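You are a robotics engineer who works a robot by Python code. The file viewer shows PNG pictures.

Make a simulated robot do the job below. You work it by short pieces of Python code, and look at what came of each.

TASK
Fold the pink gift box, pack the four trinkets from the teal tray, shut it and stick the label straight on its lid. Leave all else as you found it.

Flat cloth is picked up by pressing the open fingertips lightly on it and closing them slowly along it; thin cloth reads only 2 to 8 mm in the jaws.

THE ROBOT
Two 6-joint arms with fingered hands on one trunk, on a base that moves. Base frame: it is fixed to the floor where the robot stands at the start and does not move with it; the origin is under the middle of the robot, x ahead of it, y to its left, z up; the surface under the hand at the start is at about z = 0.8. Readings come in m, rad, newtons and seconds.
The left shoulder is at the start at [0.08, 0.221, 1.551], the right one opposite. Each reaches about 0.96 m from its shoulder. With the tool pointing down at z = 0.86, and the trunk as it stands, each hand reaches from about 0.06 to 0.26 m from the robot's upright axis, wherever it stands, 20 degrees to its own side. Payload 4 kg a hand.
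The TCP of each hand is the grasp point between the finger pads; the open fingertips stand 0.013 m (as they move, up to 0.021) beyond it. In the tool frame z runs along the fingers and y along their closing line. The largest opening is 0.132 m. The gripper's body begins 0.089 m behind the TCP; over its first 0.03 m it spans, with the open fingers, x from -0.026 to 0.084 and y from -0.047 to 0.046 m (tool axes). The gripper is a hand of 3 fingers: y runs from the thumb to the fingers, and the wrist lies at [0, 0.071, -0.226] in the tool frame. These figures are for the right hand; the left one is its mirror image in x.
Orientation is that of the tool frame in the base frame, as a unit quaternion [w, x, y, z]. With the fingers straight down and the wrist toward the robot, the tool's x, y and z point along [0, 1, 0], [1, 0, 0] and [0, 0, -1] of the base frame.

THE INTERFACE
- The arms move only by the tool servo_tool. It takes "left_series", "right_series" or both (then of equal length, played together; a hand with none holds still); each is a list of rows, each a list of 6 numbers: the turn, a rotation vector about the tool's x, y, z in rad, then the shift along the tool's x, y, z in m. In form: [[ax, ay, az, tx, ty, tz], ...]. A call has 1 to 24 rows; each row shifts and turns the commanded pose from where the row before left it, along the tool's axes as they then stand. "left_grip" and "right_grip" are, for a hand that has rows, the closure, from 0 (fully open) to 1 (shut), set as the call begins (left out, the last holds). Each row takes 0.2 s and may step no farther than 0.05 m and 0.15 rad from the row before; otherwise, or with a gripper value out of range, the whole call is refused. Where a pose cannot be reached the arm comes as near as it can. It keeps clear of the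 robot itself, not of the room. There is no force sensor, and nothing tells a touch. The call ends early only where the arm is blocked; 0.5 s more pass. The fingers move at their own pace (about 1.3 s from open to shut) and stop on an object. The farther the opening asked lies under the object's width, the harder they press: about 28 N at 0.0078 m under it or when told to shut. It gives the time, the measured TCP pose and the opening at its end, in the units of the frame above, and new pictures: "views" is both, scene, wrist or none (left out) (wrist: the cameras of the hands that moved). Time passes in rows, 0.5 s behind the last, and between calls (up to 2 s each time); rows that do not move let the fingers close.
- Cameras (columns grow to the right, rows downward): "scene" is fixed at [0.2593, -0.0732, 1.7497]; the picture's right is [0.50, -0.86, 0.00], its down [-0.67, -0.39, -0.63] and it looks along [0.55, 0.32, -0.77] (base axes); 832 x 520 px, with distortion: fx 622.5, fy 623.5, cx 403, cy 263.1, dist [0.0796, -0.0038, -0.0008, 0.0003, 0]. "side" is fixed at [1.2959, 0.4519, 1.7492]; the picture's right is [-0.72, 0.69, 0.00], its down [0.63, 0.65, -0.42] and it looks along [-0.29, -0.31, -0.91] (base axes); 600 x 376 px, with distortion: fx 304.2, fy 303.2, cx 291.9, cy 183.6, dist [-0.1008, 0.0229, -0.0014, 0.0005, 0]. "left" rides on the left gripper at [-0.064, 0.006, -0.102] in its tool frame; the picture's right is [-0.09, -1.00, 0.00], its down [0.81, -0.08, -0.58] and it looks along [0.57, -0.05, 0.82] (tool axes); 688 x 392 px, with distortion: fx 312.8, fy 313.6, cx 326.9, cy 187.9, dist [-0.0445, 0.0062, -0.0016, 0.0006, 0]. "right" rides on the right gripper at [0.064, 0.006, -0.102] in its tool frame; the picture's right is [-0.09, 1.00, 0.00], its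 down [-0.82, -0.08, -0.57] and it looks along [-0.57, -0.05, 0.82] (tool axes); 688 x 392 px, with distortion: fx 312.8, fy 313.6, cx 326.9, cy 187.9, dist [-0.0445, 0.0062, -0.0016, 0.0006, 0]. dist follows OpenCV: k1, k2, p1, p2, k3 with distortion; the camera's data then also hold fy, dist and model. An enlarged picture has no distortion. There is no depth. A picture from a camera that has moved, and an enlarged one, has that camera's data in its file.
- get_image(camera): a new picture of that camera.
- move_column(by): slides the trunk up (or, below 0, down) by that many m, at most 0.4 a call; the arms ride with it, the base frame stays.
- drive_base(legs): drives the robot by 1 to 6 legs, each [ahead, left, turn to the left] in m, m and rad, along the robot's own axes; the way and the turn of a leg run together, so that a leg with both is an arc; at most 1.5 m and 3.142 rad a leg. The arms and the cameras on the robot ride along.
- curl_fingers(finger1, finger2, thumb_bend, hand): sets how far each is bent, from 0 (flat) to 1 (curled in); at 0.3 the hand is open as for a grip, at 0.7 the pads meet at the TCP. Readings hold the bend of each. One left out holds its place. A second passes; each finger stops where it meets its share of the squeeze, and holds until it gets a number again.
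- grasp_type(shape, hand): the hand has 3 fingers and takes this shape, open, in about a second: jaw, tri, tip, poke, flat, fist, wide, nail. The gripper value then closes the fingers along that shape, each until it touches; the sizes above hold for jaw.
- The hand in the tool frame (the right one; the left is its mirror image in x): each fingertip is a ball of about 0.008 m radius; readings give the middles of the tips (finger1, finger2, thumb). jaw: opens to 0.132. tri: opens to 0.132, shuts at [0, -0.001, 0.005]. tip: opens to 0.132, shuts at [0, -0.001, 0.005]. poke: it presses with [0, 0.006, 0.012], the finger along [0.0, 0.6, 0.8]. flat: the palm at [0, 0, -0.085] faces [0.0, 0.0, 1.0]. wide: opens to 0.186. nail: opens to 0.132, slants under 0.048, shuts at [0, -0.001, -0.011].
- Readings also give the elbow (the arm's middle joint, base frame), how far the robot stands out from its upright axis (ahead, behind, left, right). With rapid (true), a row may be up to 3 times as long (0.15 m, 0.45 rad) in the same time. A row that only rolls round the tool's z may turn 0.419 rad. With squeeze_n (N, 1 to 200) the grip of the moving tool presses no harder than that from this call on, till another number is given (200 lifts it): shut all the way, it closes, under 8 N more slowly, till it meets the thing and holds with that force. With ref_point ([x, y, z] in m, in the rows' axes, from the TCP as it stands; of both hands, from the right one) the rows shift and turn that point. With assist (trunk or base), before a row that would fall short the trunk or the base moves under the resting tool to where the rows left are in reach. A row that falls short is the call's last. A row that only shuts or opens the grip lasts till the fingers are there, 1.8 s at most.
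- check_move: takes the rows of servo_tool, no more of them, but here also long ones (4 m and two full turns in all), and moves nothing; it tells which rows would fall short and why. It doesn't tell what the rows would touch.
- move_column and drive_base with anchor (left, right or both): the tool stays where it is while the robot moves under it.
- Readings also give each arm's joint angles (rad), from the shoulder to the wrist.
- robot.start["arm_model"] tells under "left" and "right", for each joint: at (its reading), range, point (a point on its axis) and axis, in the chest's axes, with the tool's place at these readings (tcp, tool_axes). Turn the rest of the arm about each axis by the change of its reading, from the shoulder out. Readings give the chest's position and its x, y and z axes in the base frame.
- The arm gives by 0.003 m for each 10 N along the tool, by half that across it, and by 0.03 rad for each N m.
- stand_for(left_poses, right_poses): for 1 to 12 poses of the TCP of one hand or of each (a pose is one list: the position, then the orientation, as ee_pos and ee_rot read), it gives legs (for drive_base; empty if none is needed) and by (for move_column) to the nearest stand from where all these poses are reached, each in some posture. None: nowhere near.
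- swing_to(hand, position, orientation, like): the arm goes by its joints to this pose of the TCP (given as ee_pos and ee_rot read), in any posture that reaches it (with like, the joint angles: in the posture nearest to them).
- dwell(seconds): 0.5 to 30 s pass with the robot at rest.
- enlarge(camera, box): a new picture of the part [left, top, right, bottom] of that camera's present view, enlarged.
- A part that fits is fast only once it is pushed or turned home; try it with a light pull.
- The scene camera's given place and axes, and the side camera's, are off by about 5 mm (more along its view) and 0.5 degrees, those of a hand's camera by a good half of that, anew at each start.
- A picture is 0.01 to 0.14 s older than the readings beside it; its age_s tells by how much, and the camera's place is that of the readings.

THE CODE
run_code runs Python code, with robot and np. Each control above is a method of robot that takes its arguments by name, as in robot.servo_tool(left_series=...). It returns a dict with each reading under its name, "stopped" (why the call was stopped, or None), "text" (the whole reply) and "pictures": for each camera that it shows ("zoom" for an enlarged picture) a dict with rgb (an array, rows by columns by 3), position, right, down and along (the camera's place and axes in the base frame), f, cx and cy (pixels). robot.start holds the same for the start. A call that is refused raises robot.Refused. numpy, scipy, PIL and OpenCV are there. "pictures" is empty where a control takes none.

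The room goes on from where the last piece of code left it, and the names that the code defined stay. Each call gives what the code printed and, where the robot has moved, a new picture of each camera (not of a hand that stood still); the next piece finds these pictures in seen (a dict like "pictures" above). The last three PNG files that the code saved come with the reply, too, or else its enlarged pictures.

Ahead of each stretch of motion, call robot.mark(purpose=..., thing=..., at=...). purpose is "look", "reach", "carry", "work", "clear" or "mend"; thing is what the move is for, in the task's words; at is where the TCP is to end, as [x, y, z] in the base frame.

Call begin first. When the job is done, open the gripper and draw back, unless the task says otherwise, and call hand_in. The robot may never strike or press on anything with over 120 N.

Request:
begin()

```text
The code runs in /workdir/runs/start0.
t: 0.0
left_ee_pos: [0.4421, 0.5947, 0.898]
left_ee_rot: [0.0, 0.707, 0.708, -0.001]
left_finger_gap: 0.1319
left_shape: jaw
left_bend: [0.3, 0.3, 0.3]
left_fingertips: [[-0.0125, 0.0737, 0.0055], [0.0119, 0.0738, 0.0057], [-0.0001, -0.0752, 0.0041]]
left_joint angles: [0.714, 0.663, 0.0, 0.559, -0.442, -1.765, -0.677]
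left_elbow: [0.2752, 0.391, 1.2783]
right_ee_pos: [0.5584, -0.2648, 0.898]
right_ee_rot: [0.0, 0.707, 0.707, -0.002]
right_finger_gap: 0.132
right_shape: jaw
right_bend: [0.3, 0.3, 0.3]
right_fingertips: [[0.012, 0.0739, 0.0043], [-0.0132, 0.0741, 0.0046], [0.0001, -0.0754, 0.0037]]
right_joint angles: [0.084, 0.541, 0.0, 0.773, -0.059, -2.007, -0.089]
right_elbow: [0.3055, -0.2399, 1.2472]
trunk travel left (down, up): [-0.803, 0.037]
robot x, y, heading: [0.0007, -0.0024, 0.0]
stands out: [0.686, 0.29, 0.649, 0.307]
chest position: [0.0036, 0.0017, 1.5507]
chest axes: [[1.0, 0.0, -0.003], [0.0, 1.0, -0.0009], [0.003, 0.0009, 1.0]]
at 0 s; pictures: scene, right, left, side
```

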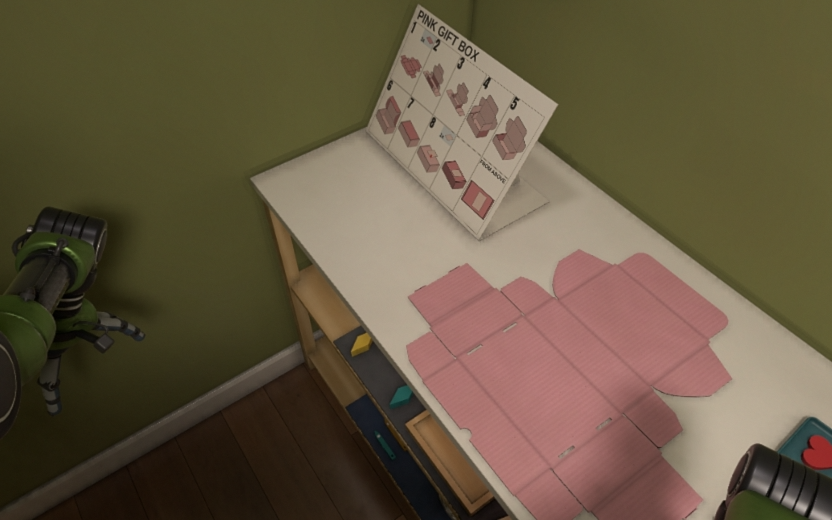

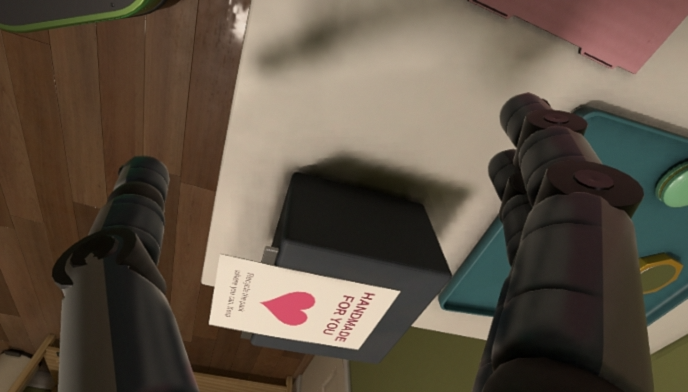

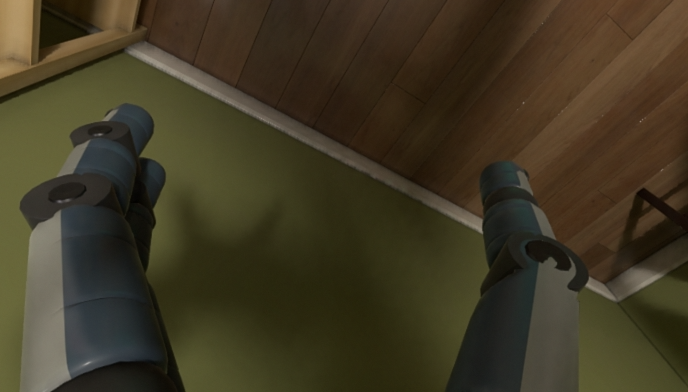

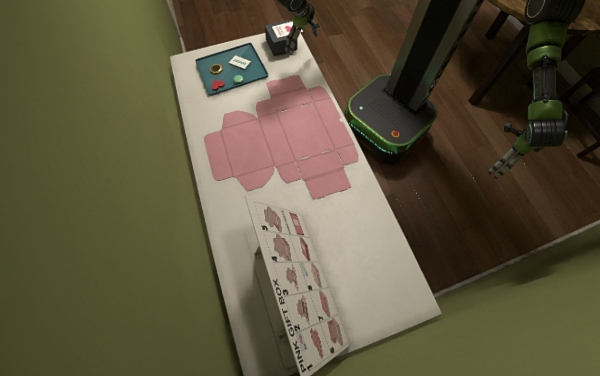

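```python
import os, json
from PIL import Image
print(os.getcwd(), os.listdir('.'))
print(robot.start.keys())
print(robot.start['text'])
print(robot.start['arm_model'])
for k,v in robot.start['pictures'].items():
    print(k, {kk:(vv if kk!='rgb' else vv.shape) for kk,vv in v.items()})
r=robot.enlarge(camera='scene', box=[360,0,570,245])
print(r['text'])
print({kk:(vv if kk!='rgb' else vv.shape) for kk,vv in r['pictures']['zoom'].items()})
```

```text
/workdir/runs/start0 ['now.json', '.link', '.new', '.mark', '.shown', 'printed.txt', 'pics']
dict_keys(['stopped', 'text', 't', 'left_ee_pos', 'left_ee_rot', 'left_finger_gap', 'left_shape', 'left_bend', 'left_fingertips', 'left_joint angles', 'left_elbow', 'right_ee_pos', 'right_ee_rot', 'right_finger_gap', 'right_shape', 'right_bend', 'right_fingertips', 'right_joint angles', 'right_elbow', 'trunk travel left (down, up)', 'robot x, y, heading', 'stands out', 'chest position', 'chest axes', 'pictures', 'arm_model'])
t: 0.0
left_ee_pos: [0.4421, 0.5947, 0.898]
left_ee_rot: [0.0, 0.707, 0.708, -0.001]
left_finger_gap: 0.1319
left_shape: jaw
left_bend: [0.3, 0.3, 0.3]
left_fingertips: [[-0.0125, 0.0737, 0.0055], [0.0119, 0.0738, 0.0057], [-0.0001, -0.0752, 0.0041]]
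left_joint angles: [0.714, 0.663, 0.0, 0.559, -0.442, -1.765, -0.677]
left_elbow: [0.2752, 0.391, 1.2783]
right_ee_pos: [0.5584, -0.2648, 0.898]
right_ee_rot: [0.0, 0.707, 0.707, -0.002]
right_finger_gap: 0.132
right_shape: jaw
right_bend: [0.3, 0.3, 0.3]
right_fingertips: [[0.012, 0.0739, 0.0043], [-0.0132, 0.0741, 0.0046], [0.0001, -0.0754, 0.0037]]
right_joint angles: [0.084, 0.541, 0.0, 0.773, -0.059, -2.007, -0.089]
right_elbow: [0.3055, -0.2399, 1.2472]
trunk travel left (down, up): [-0.803, 0.037]
robot x, y, heading: [0.0007, -0.0024, 0.0]
stands out: [0.686, 0.29, 0.649, 0.307]
chest position: [0.0036, 0.0017, 1.5507]
chest axes: [[1.0, 0.0, -0.003], [0.0, 1.0, -0.0009], [0.003, 0.0009, 1.0]]
{'left': {'at': [0.71332, 0.66253, 0.0, 0.55851, -0.44174, -1.76453, -0.67701], 'range': [[-1.8675, 1.8675], [-1.15192, 2.16421], [0.0, 0.0], [0.03491, 2.56563], [-2.86234, 2.86234], [-2.00713, 2.00713], [-3.00197, 3.00197]], 'point': [[0.0751, 0.2193, 0.1042], [0.0754, 0.2194, 0.0006], [0.128, 0.2648, -0.0879], [0.2732, 0.3902, -0.271], [0.3413, 0.449, -0.3439], [0.5068, 0.592, -0.423], [0.4621, 0.5921, -0.4768]], 'axis': [[-0.003, -0.0009, 1.0], [0.6544, -0.7561, 0.0013], [0.0, 0.0, 0.0], [0.6544, -0.7561, 0.0013], [-0.7114, -0.6151, 0.3401], [0.482, -0.7791, -0.4009], [0.6389, -0.0005, 0.7693]], 'slides': [False, False, False, False, False, False, False], 'tcp': [0.4372, 0.5922, -0.649], 'tool_axes': [[-0.0001, 1.0, 0.0008], [1.0, 0.0001, 0.005], [0.005, 0.0008, -1.0]]}, 'right': {'at': [0.0829, 0.54175, 0.0, 0.77231, -0.05882, -2.008, -0.08849], 'range': [[-1.8675, 1.8675], [-1.15192, 2.16421], [0.0, 0.0], [0.03491, 2.56563], [-2.86234, 2.86234], [-2.00713, 2.00713], [-3.00197, 3.00197]], 'point': [[0.0751, -0.2224, 0.1038], [0.0754, -0.2223, 0.0002], [0.1335, -0.227, -0.0961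], [0.3014, -0.2407, -0.3009], [0.3975, -0.2486, -0.3651], [0.6218, -0.2672, -0.4235], [0.5771, -0.2671, -0.4773]], 'axis': [[0.003, 0.0009, -1.0], [-0.0828, -0.9966, -0.0012], [0.0, 0.0, 0.0], [-0.0828, -0.9966, -0.0012], [0.9647, -0.0799, -0.251], [-0.068, -0.9961, 0.0557], [-0.639, 0.0006, -0.7692]], 'slides': [False, False, False, False, False, False, False], 'tcp': [0.5522, -0.267, -0.6494], 'tool_axes': [[0.0, 1.0, 0.0008], [1.0, 0.0, 0.0049], [0.0049, 0.0008, -1.0]]}}
scene {'position': array([ 0.2593, -0.0732,  1.7497]), 'right': array([ 0.5042, -0.8636,  0.    ]), 'down': array([-0.668 , -0.39  , -0.6337]), 'along': array([ 0.5473,  0.3196, -0.7735]), 'f': 622.5, 'cx': 403.0, 'cy': 263.1, 'fy': 623.5, 'dist': array([ 0.0796, -0.0038, -0.0008,  0.0003,  0.    ]), 'model': 'radial', 'age_s': 0.115, 'rgb': (520, 832, 3)}
right {'position': array([ 0.5628, -0.2015,  1.0001]), 'right': array([ 0.9958, -0.0914, -0.0017]), 'down': array([-0.0737, -0.8143,  0.5758]), 'along': array([-0.054 , -0.5733, -0.8176]), 'f': 312.8, 'cx': 326.9, 'cy': 187.9, 'fy': 313.6, 'dist': array([-0.0445,  0.0062, -0.0016,  0.0006,  0.    ]), 'model': 'radial', 'age_s': 0.113, 'rgb': (392, 688, 3)}
left {'position': array([0.4486, 0.529 , 0.9996]), 'right': array([-0.9957, -0.0929,  0.0019]), 'down': array([-0.075 ,  0.8159,  0.5734]), 'along': array([-0.0549,  0.5708, -0.8192]), 'f': 312.8, 'cx': 326.9, 'cy': 187.9, 'fy': 313.6, 'dist': array([-0.0445,  0.0062, -0.0016,  0.0006,  0.    ]), 'model': 'radial', 'age_s': 0.091, 'rgb': (392, 688, 3)}
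side {'position': array([1.2959, 0.4519, 1.7492]), 'right': array([-0.7228,  0.6911,  0.    ]), 'down': array([ 0.6257,  0.6544, -0.4245]), 'along': array([-0.2933, -0.3068, -0.9054]), 'f': 304.2, 'cx': 291.9, 'cy': 183.6, 'fy': 303.2, 'dist': array([-0.1008,  0.0229, -0.0014,  0.0005,  0.    ]), 'model': 'radial', 'age_s': 0.107, 'rgb': (376, 600, 3)}
2.15 times; it has an f, cx and cy of its own
{'position': array([ 0.2593, -0.0732,  1.7497]), 'right': array([ 0.5042, -0.8636,  0.    ]), 'down': array([-0.668 , -0.39  , -0.6337]), 'along': array([ 0.5473,  0.3196, -0.7735]), 'f': 1339.8, 'cx': 283.4, 'cy': 556.9, 'age_s': 0.115, 'rgb': (518, 832, 3)}
at 0 s; pictures: 002_zoom.png
```

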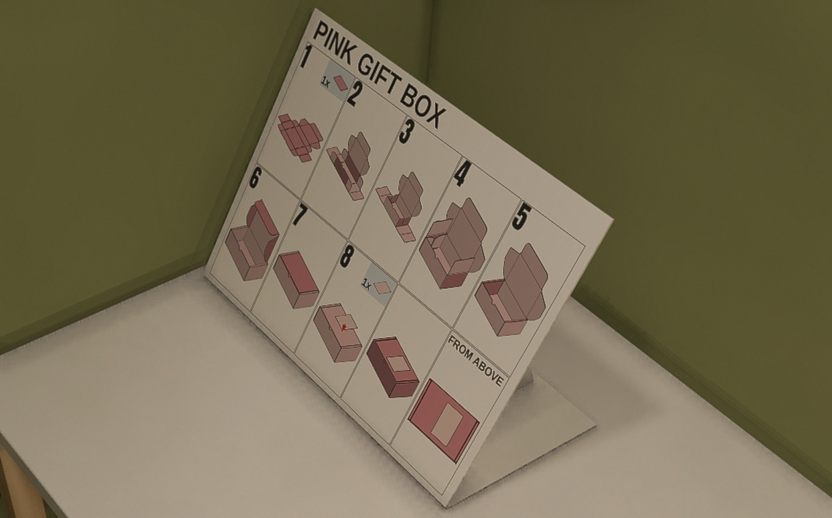

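```python
import cv2
def campix(c,P):
    P=np.atleast_2d(np.array(P,float))
    d=P-c['position']
    x=d@c['right']; y=d@c['down']; z=d@c['along']
    x=x/z;y=y/z
    if 'dist' in c:
        k1,k2,p1,p2,k3=c['dist']
        r2=x*x+y*y
        rad=1+k1*r2+k2*r2**2+k3*r2**3
        xd=x*rad+2*p1*x*y+p2*(r2+2*x*x)
        yd=y*rad+p1*(r2+2*y*y)+2*p2*x*y
        x,y=xd,yd
    return np.stack([c['f']*x+c['cx'], c.get('fy',c['f'])*y+c['cy']],1)
def ray(c,uv):
    u,v=uv
    fy=c.get('fy',c['f'])
    if 'dist' in c:
        K=np.array([[c['f'],0,c['cx']],[0,fy,c['cy']],[0,0,1]])
        p=cv2.undistortPointsIter(np.array([[[u,v]]],float),K,np.array(c['dist'],float),None,None,(3,50,1e-9))[0,0]
    else:
        p=[(u-c['cx'])/c['f'],(v-c['cy'])/fy]
    d=p[0]*c['right']+p[1]*c['down']+c['along']
    return d/np.linalg.norm(d)
def hit(c,uv,z):
    d=ray(c,uv); t=(z-c['position'][2])/d[2]
    return c['position']+t*d
def tri(obs):
    A=np.zeros((3,3));b=np.zeros(3)
    for c,uv in obs:
        d=ray(c,uv);M=np.eye(3)-np.outer(d,d)
        A+=M;b+=M@c['position']
    p=np.linalg.solve(A,b)
    return p,[np.round(campix(c,p)[0]-uv,1) for c,uv in obs]
def zoom(cam,box):
    return robot.enlarge(camera=cam,box=[int(b) for b in box])['pictures']['zoom']
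# card corners
Z0=r['pictures']['zoom']
corn=[(316,8),(614,218),(447,507),(204,275)]
dirs=[ray(Z0,p) for p in corn]
tiles=[]
for (l,t) in [(360,0),(360,75),(440,50),(440,120),(420,165),(400,100)]:
    tiles.append(zoom('scene',[l,t,l+138,t+86]))
W,H=1800,1200
pts0=np.float32([[0,0],[W,0],[W,H],[0,H]])
out=np.zeros((H,W,3),np.uint8)
for T in [Z0]+tiles:
    pp=np.float32(campix(T,[T['position']+d for d in dirs]))
    M=cv2.getPerspectiveTransform(pp,pts0)
    w=cv2.warpPerspective(T['rgb'],M,(W,H),flags=cv2.INTER_CUBIC)
    m=cv2.warpPerspective(np.ones(T['rgb'].shape[:2],np.uint8),M,(W,H),flags=cv2.INTER_NEAREST)
    m=cv2.erode(m,np.ones((9,9),np.uint8))
    out[m>0]=w[m>0]
out=np.clip(out.astype(float)*1.4,0,255).astype(np.uint8)
Image.fromarray(out).save('card.png')
```

```text
at 0 s; pictures: card.png
```

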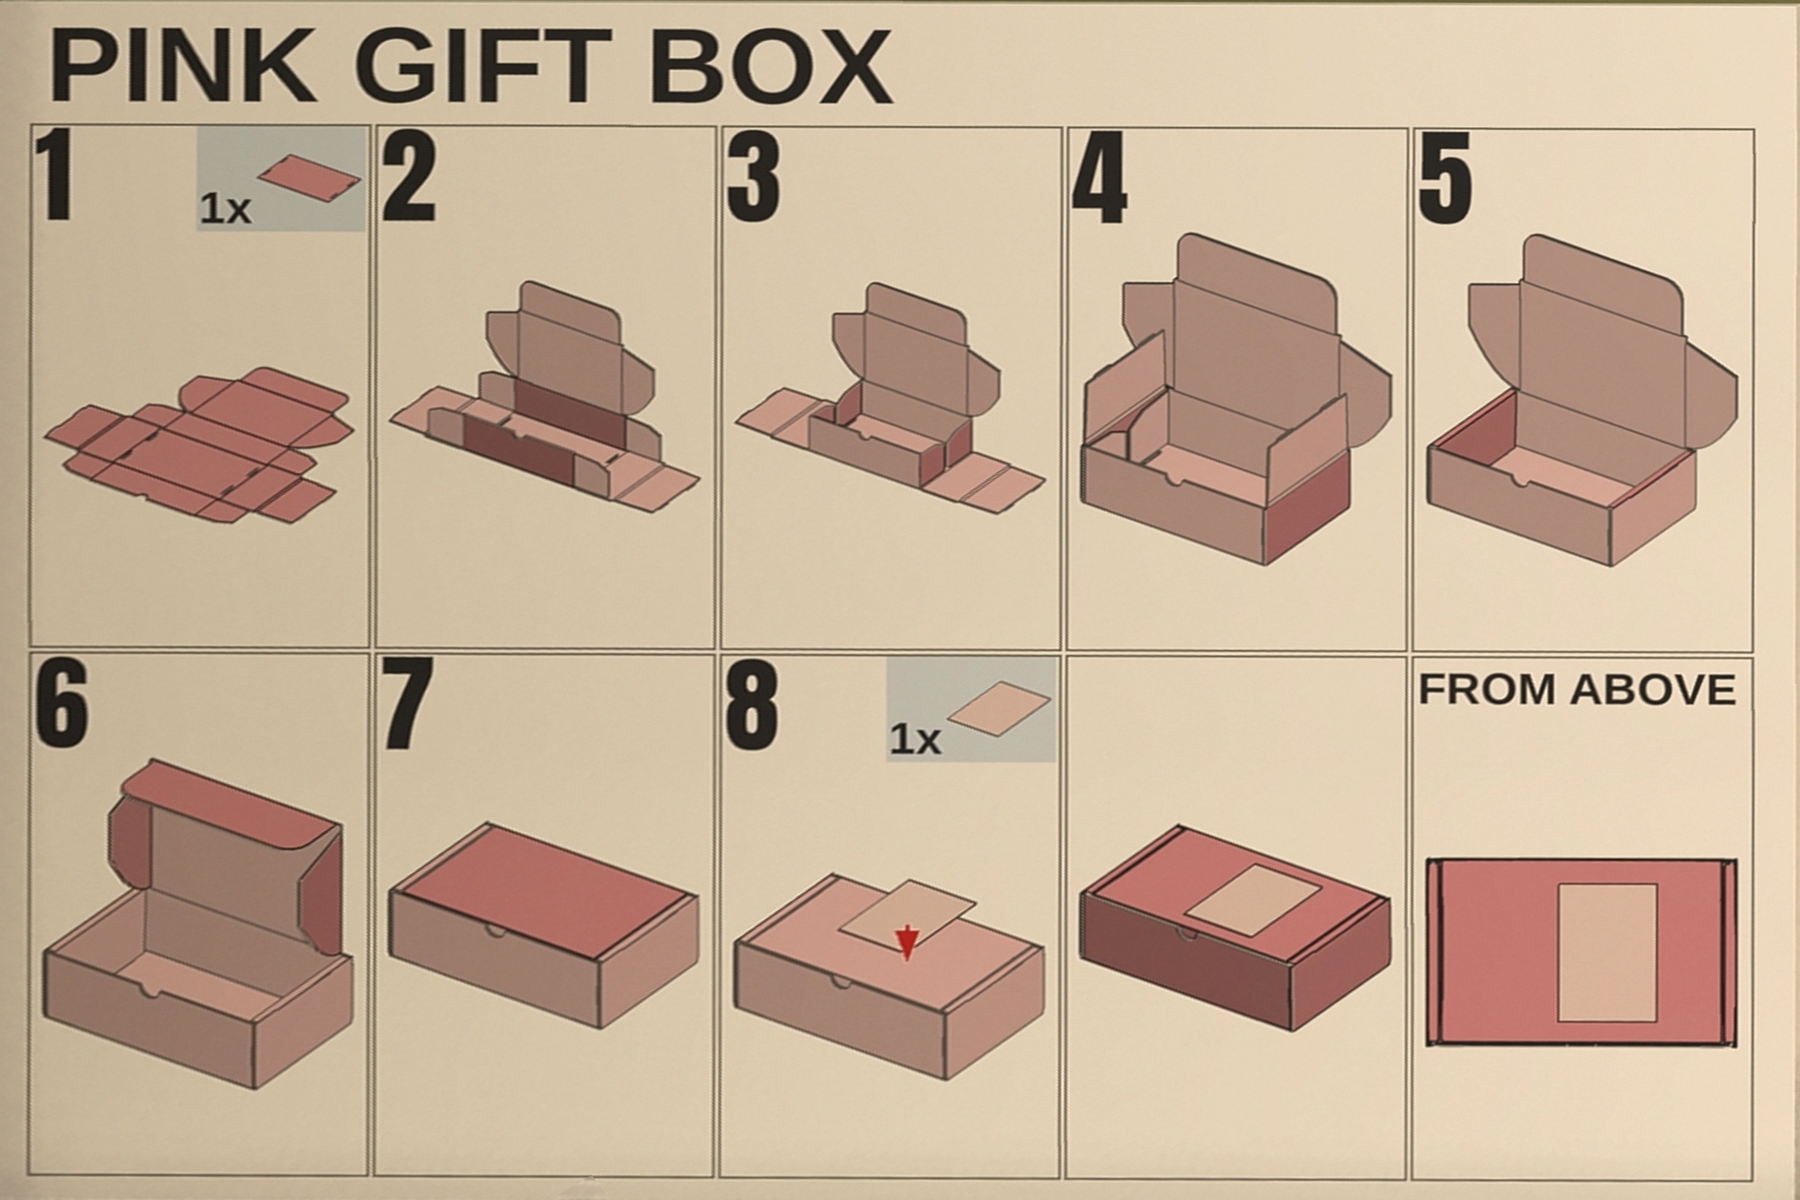

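```python
def save(name,img,g=1.0,s=1):
    if s!=1: img=cv2.resize(img,None,fx=s,fy=s,interpolation=cv2.INTER_CUBIC)
    Image.fromarray(np.clip(img.astype(float)*g,0,255).astype(np.uint8)).save(name)
def ortho(tiles,z,x0,x1,y0,y1,res=0.0005,grid=0.05):
    # picture: up = +x, left = +y
    xs=np.arange(x1,x0,-res); ys=np.arange(y1,y0,-res)
    X,Y=np.meshgrid(xs,ys,indexing='ij')
    P=np.stack([X.ravel(),Y.ravel(),np.full(X.size,z)],1)
    out=np.zeros(X.shape+(3,),np.uint8)
    for T in tiles:
        uv=campix(T,P).astype(np.float32)
        mx=uv[:,0].reshape(X.shape);my=uv[:,1].reshape(X.shape)
        h,w=T['rgb'].shape[:2]
        m=(mx>3)&(mx<w-4)&(my>3)&(my<h-4)&(((P-T['position'])@T['along']).reshape(X.shape)>0)
        im=cv2.remap(T['rgb'],mx,my,cv2.INTER_CUBIC)
        out[m]=im[m]
    out=np.clip(out*1.35,0,255).astype(np.uint8)
    if grid:
        for gx in np.arange(np.ceil(x0/grid)*grid,x1,grid):
            v=int(round((x1-gx)/res)); cv2.line(out,(0,v),(12,v),(0,0,255),1); cv2.putText(out,'%.2f'%gx,(14,v+4),0,0.45,(0,0,255),1)
        for gy in np.arange(np.ceil(y0/grid)*grid,y1,grid):
            u=int(round((y1-gy)/res)); cv2.line(out,(u,0),(u,12),(0,0,255),1); cv2.putText(out,'%.2f'%gy,(u-16,26),0,0.45,(0,0,255),1)
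    return out
def tileset(cam,l,t,r_,b,w,h):
    T=[]
    for y in np.arange(t,b-h*0.2,h*0.85):
        for x in np.arange(l,r_-w*0.2,w*0.85):
            Wd,Hd={'scene':(832,520),'side':(600,376)}.get(cam,(688,392))
            xx=min(x,Wd-w);yy=min(y,Hd-h)
            T.append(zoom(cam,[xx,yy,xx+w,yy+h]))
    return T
S0=tileset('scene',390,235,832,520,166,104)
D0=tileset('side',165,5,375,215,100,63)
print(len(S0),len(D0))
save('o1.png',ortho(S0,0.8,0.45,1.05,-0.4,0.4))
save('o2.png',ortho(D0,0.8,0.45,1.05,-0.5,0.4,res=0.0006))
```

```text
9 12
at 0 s; pictures: o1.png, o2.png
```

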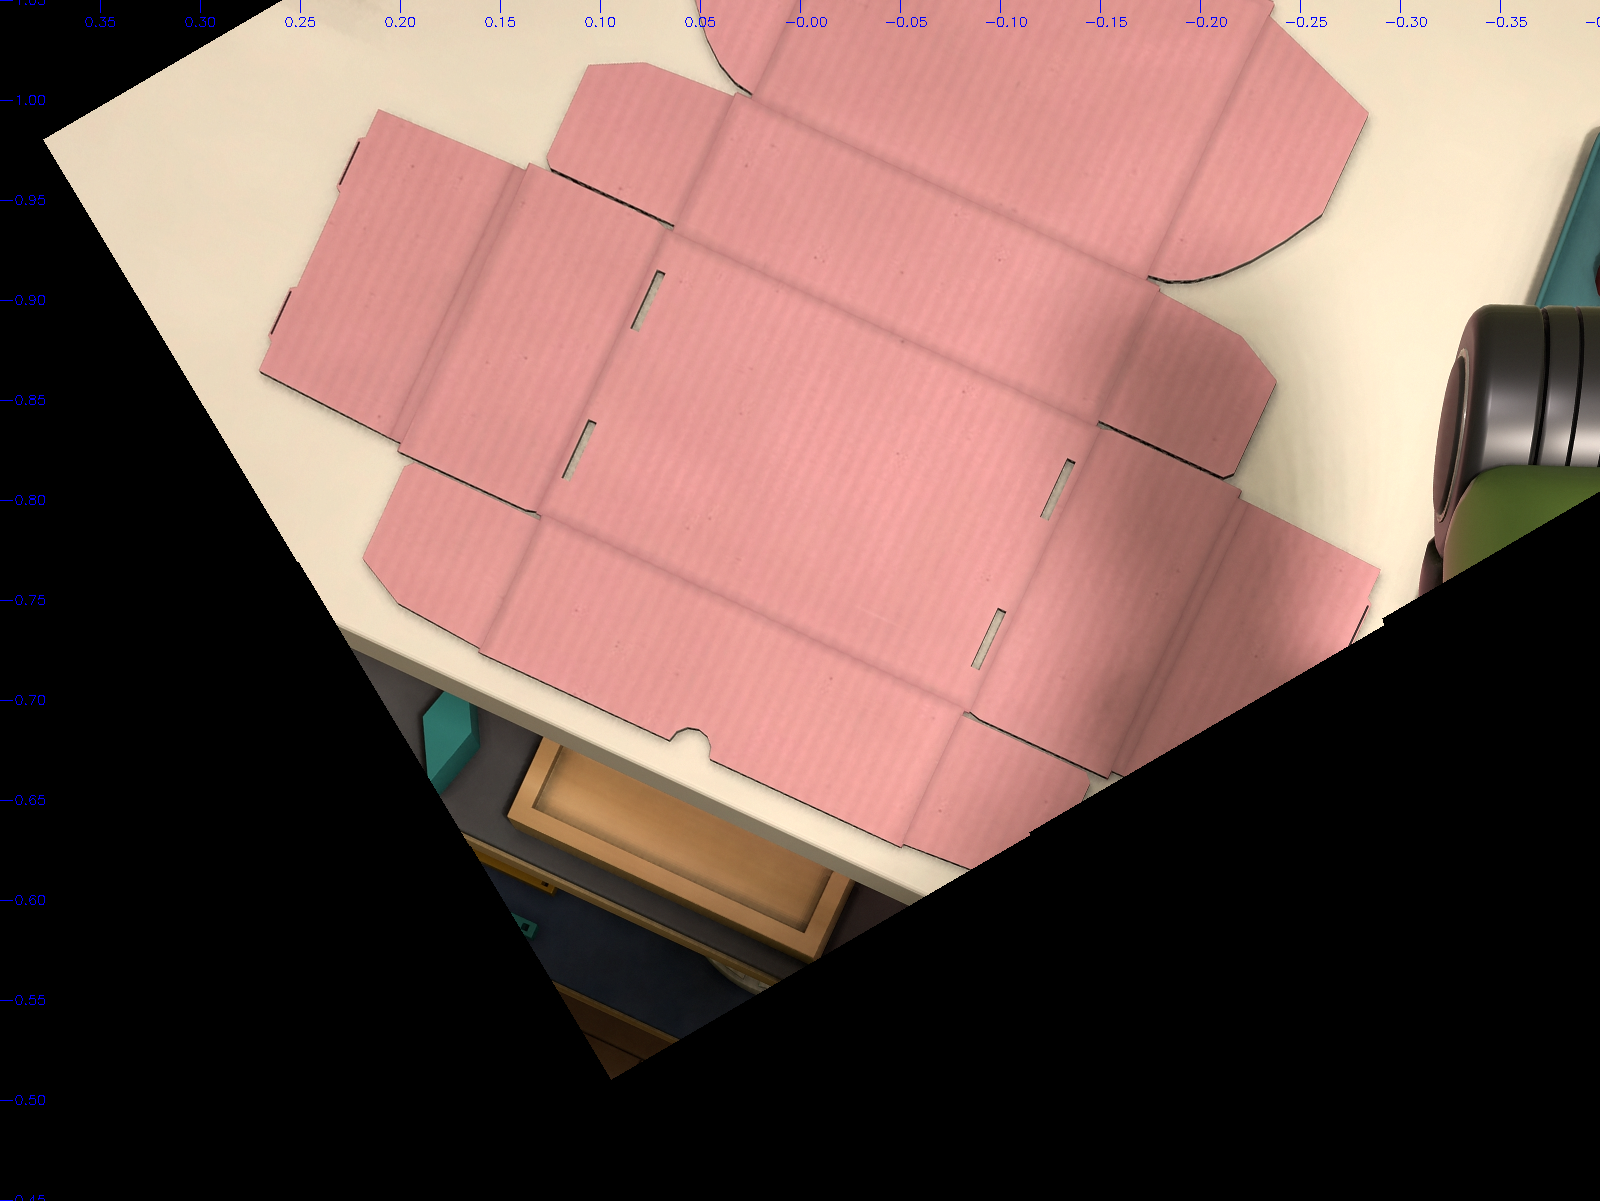

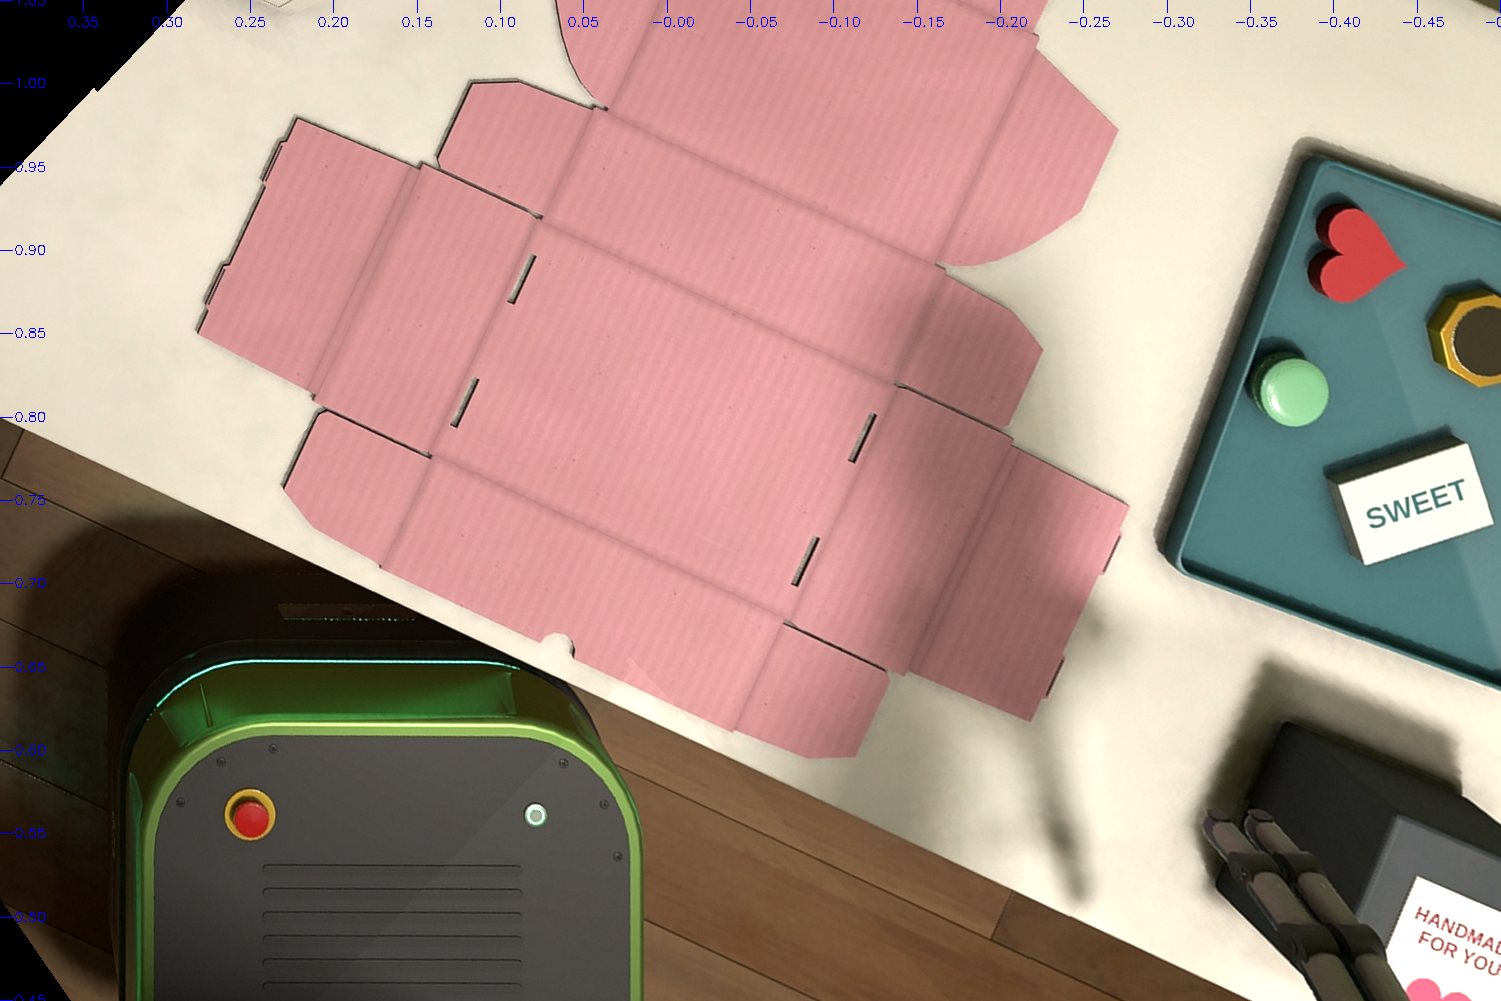

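```python
cS=robot.start['pictures']['scene']; cD=robot.start['pictures']['side']; cR0=robot.start['pictures']['right']; cL0=robot.start['pictures']['left']
pairs={'slotLB':((648,301),(522,279)),'slotLF':((579,450),(465,402)),'slotRB':((1058,490),(862,438)),'slotRF':((988,639),(805,561)),
'innerLB':((379,110),(297,118)),'innerLF':((260,372),(197,331)),'innerRB':((1380,570),(1129,505)),'lidflapR':((1368,114),(1118,129)),'fwL':((479,653),(380,567)),'fwR':((902,847),(734,731))}
for k,(a,b) in pairs.items():
    Pa=[1.05-a[1]*.0005,0.4-a[0]*.0005,0.8]; Pb=[1.05-b[1]*.0006,0.4-b[0]*.0006,0.8]
    p,e=tri([(cS,campix(cS,Pa)[0]),(cD,campix(cD,Pb)[0])])
    print(k,np.round(Pa,4),np.round(Pb,4),np.round(p,4),e)
zr=zoom('right',[440,0,688,141])
save('a.png',zr['rgb'],1.3)
zr2=zoom('right',[180,150,480,392])
save('b.png',zr2['rgb'],1.3)
zd=zoom('side',[245,0,345,63])
save('c.png',zd['rgb'],1.3)
```

```text
slotLB [0.8995 0.076  0.8   ] [0.8826 0.0868 0.8   ] [0.8894 0.0821 0.8084] [array([-4.8,  0. ]), array([-2.2, -0.9])]
slotLF [0.825  0.1105 0.8   ] [0.8088 0.121  0.8   ] [0.8162 0.1162 0.8081] [array([-4.8, -0.1]), array([-2.1, -0.8])]
slotRB [ 0.805 -0.129  0.8  ] [ 0.7872 -0.1172  0.8   ] [ 0.7946 -0.1207  0.8093] [array([-5.8,  0.2]), array([-2., -1.])]
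slotRF [ 0.7305 -0.094   0.8   ] [ 0.7134 -0.083   0.8   ] [ 0.7215 -0.0863  0.8091] [array([-5.7,  0. ]), array([-2. , -0.9])]
innerLB [0.995  0.2105 0.8   ] [0.9792 0.2218 0.8   ] [0.9852 0.2158 0.8073] [array([-4.4, -0.1]), array([-2.4, -0.9])]
innerLF [0.864 0.27  0.8  ] [0.8514 0.2818 0.8   ] [0.8575 0.2756 0.8051] [array([-4.3, -0.4]), array([-2.3, -0.7])]
innerRB [ 0.765 -0.29   0.8  ] [ 0.747  -0.2774  0.8   ] [ 0.7543 -0.2796  0.81  ] [array([-6.7,  0.2]), array([-1.9, -1.1])]
lidflapR [ 0.993 -0.284  0.8  ] [ 0.9726 -0.2708  0.8   ] [ 0.9783 -0.2735  0.8103] [array([-6.2,  0.8]), array([-2.1, -1.2])]
fwL [0.7235 0.1605 0.8   ] [0.7098 0.172  0.8   ] [0.7171 0.1665 0.8059] [array([-4.8, -0.4]), array([-2.1, -0.6])]
fwR [ 0.6265 -0.051   0.8   ] [ 0.6114 -0.0404  0.8   ] [ 0.6196 -0.0441  0.8077] [array([-5.5, -0.2]), array([-1.9, -0.7])]
at 0 s; pictures: a.png, b.png, c.png
```

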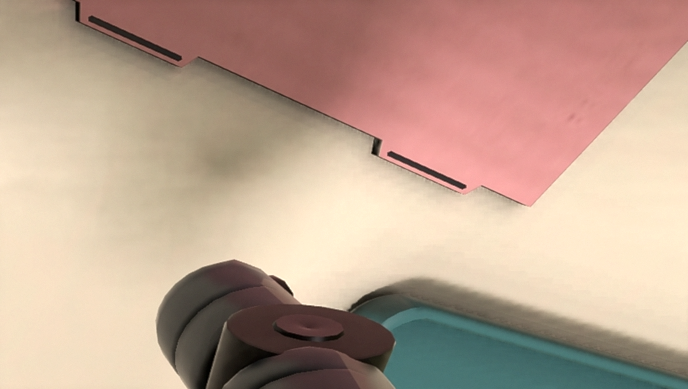

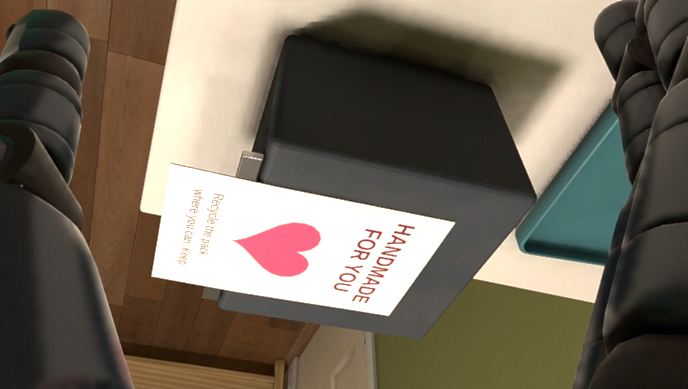

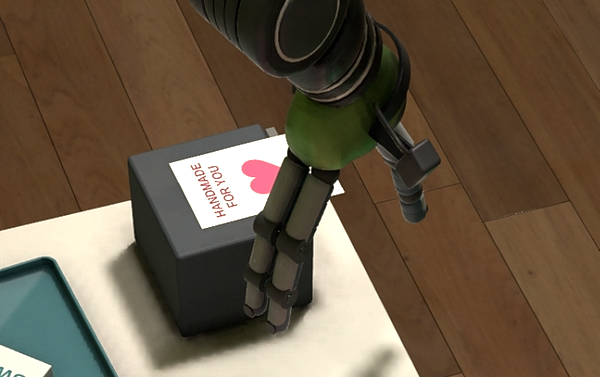

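```python
def ortho2(tiles,z,O,ang,a0,a1,b0,b1,res=0.0005,grid=0.05,g=1.3):
    # a: along forward axis (up in picture), b: left axis (left in picture)
    ea=np.array([np.cos(ang),np.sin(ang),0]); eb=np.array([-np.sin(ang),np.cos(ang),0])
    As=np.arange(a1,a0,-res); Bs=np.arange(b1,b0,-res)
    A,B=np.meshgrid(As,Bs,indexing='ij')
    P=np.array([O[0],O[1],z])+A.ravel()[:,None]*ea+B.ravel()[:,None]*eb
    out=np.zeros(A.shape+(3,),np.uint8)
    for T in tiles:
        uv=campix(T,P).astype(np.float32)
        mx=uv[:,0].reshape(A.shape);my=uv[:,1].reshape(A.shape)
        h,w=T['rgb'].shape[:2]
        m=(mx>3)&(mx<w-4)&(my>3)&(my<h-4)&(((P-T['position'])@T['along']).reshape(A.shape)>0)
        im=cv2.remap(T['rgb'],mx,my,cv2.INTER_CUBIC)
        out[m]=im[m]
    out=np.clip(out*g,0,255).astype(np.uint8)
    if grid:
        for gx in np.arange(np.ceil(a0/grid)*grid,a1,grid):
            v=int(round((a1-gx)/res)); cv2.line(out,(0,v),(12,v),(0,0,255),1); cv2.putText(out,'%.2f'%gx,(14,v+4),0,0.45,(0,0,255),1)
        for gy in np.arange(np.ceil(b0/grid)*grid,b1,grid):
            u=int(round((b1-gy)/res)); cv2.line(out,(u,0),(u,12),(0,0,255),1); cv2.putText(out,'%.2f'%gy,(u-16,26),0,0.45,(0,0,255),1)
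    return out
sl=np.array([[0.8894,0.0821],[0.8162,0.1162],[0.7946,-0.1207],[0.7215,-0.0863]])
O=sl.mean(0); d=(sl[0]+sl[1]-sl[2]-sl[3]); ang=np.arctan2(d[1],d[0])-np.pi/2
print(O,np.degrees(ang))
save('o1.png',ortho2([cS]+S0,0.808,O,ang,-0.2,0.45,-0.35,0.35))
save('o2.png',ortho2([cD]+D0,0.808,O,ang,-0.25,0.5,-0.7,0.7,res=0.0008))
z1=zoom('scene',[395,300,515,440]); save('a.png',z1['rgb'],1.3,1.5)
```

```text
[ 0.805425 -0.002175] -25.058670031508203
at 0 s; pictures: o1.png, o2.png, a.png
```

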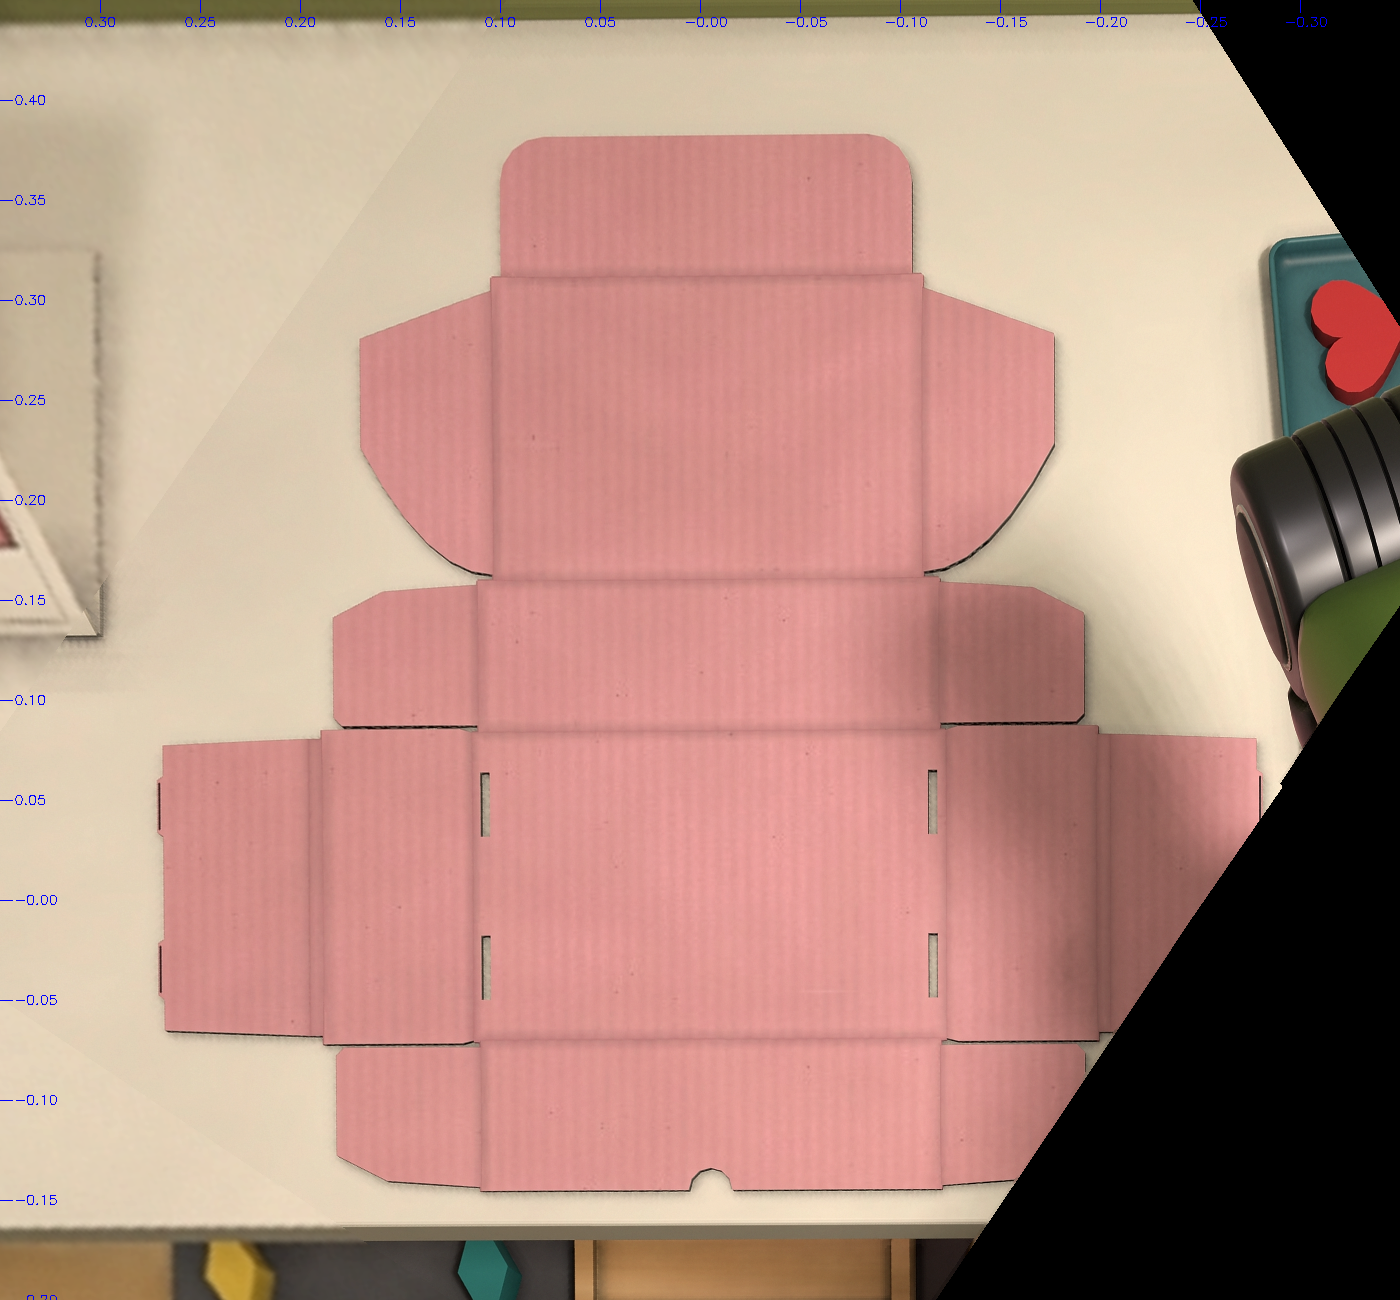

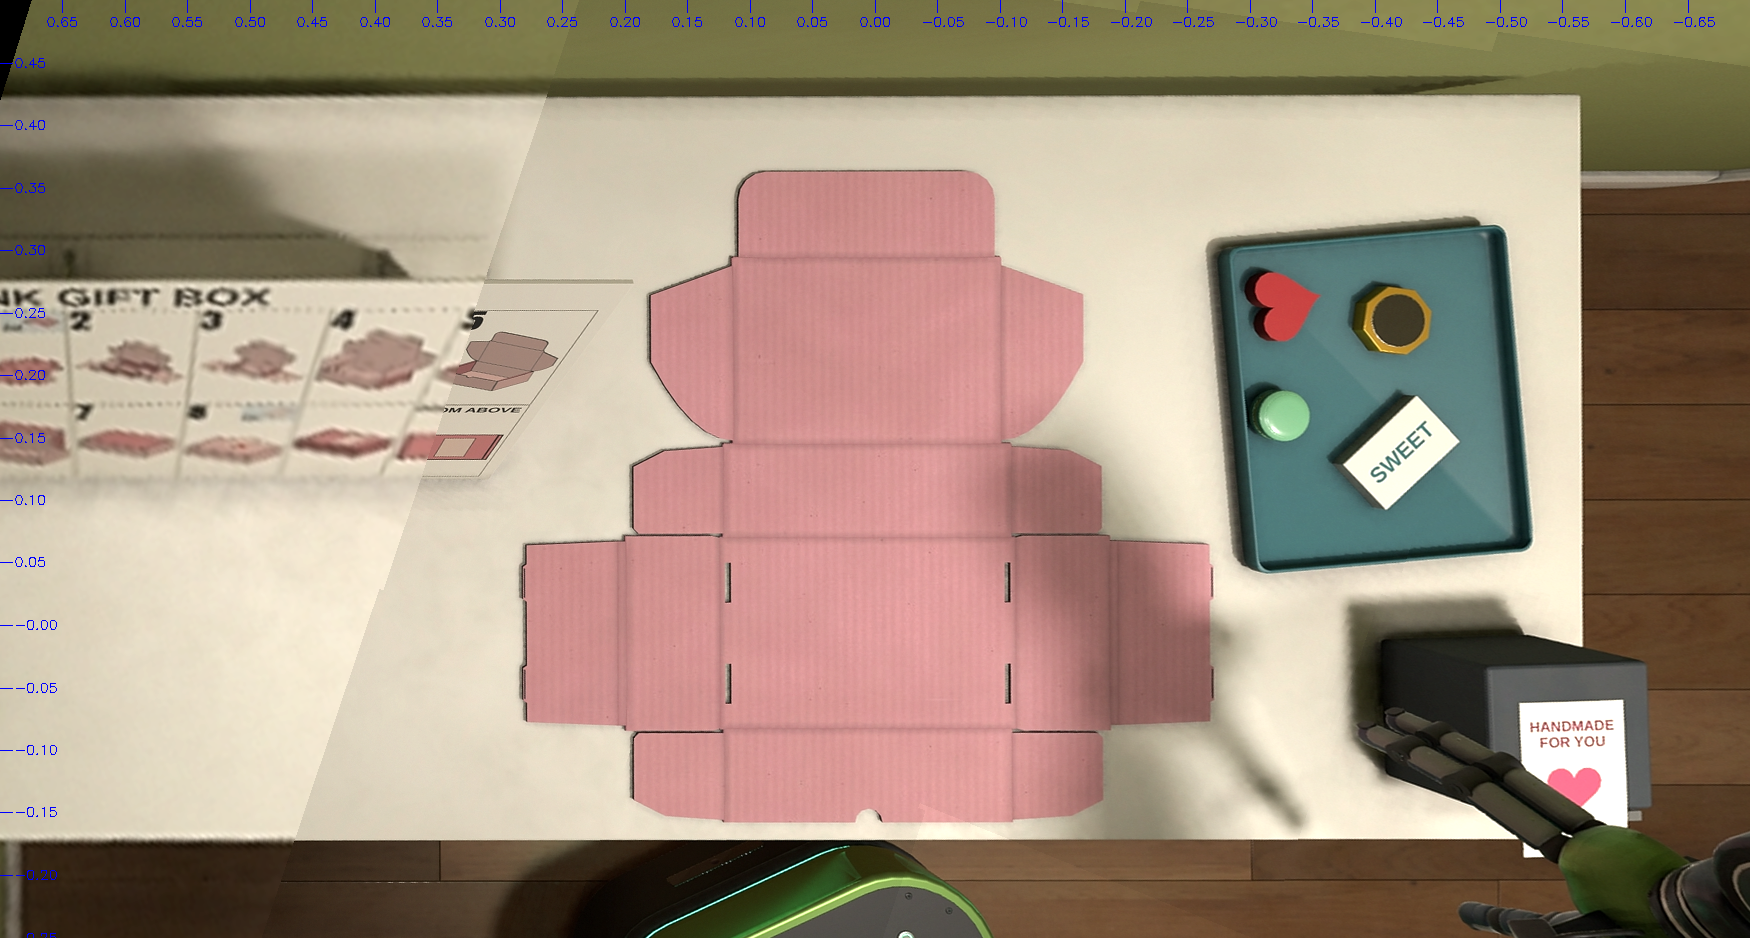

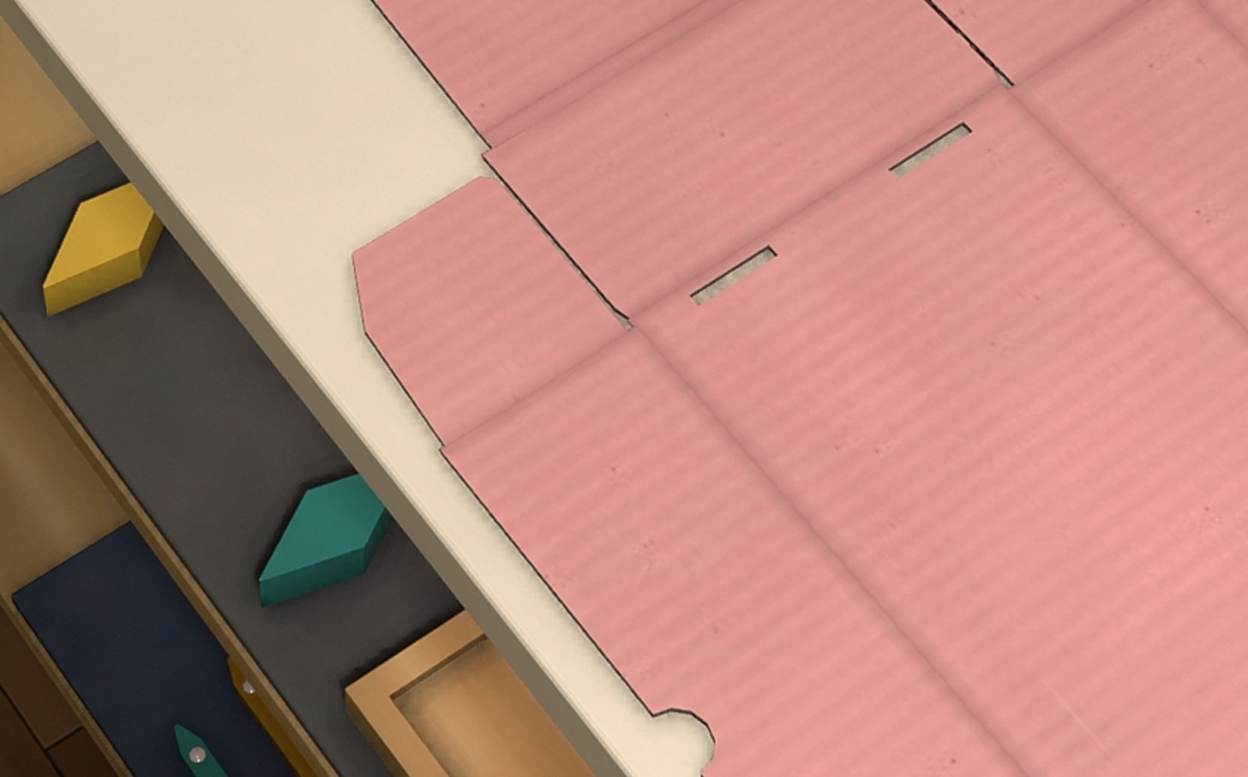

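```python
z1=zoom('scene',[10,290,170,420]); save('a.png',z1['rgb'],2.2,1.5)
z2=zoom('side',[470,80,590,190]); save('b.png',z2['rgb'],2.0,2)
z3=zoom('right',[470,80,660,260]); z4=zoom('right',[50,140,200,300]); z5=zoom('left',[10,90,200,250]); z6=zoom('left',[450,150,610,310])
save('c.png',np.vstack([np.hstack([z3['rgb'],z4['rgb']]),np.hstack([z5['rgb'],z6['rgb']])]),2.0)
```

```text
at 0 s; pictures: a.png, b.png, c.png
```

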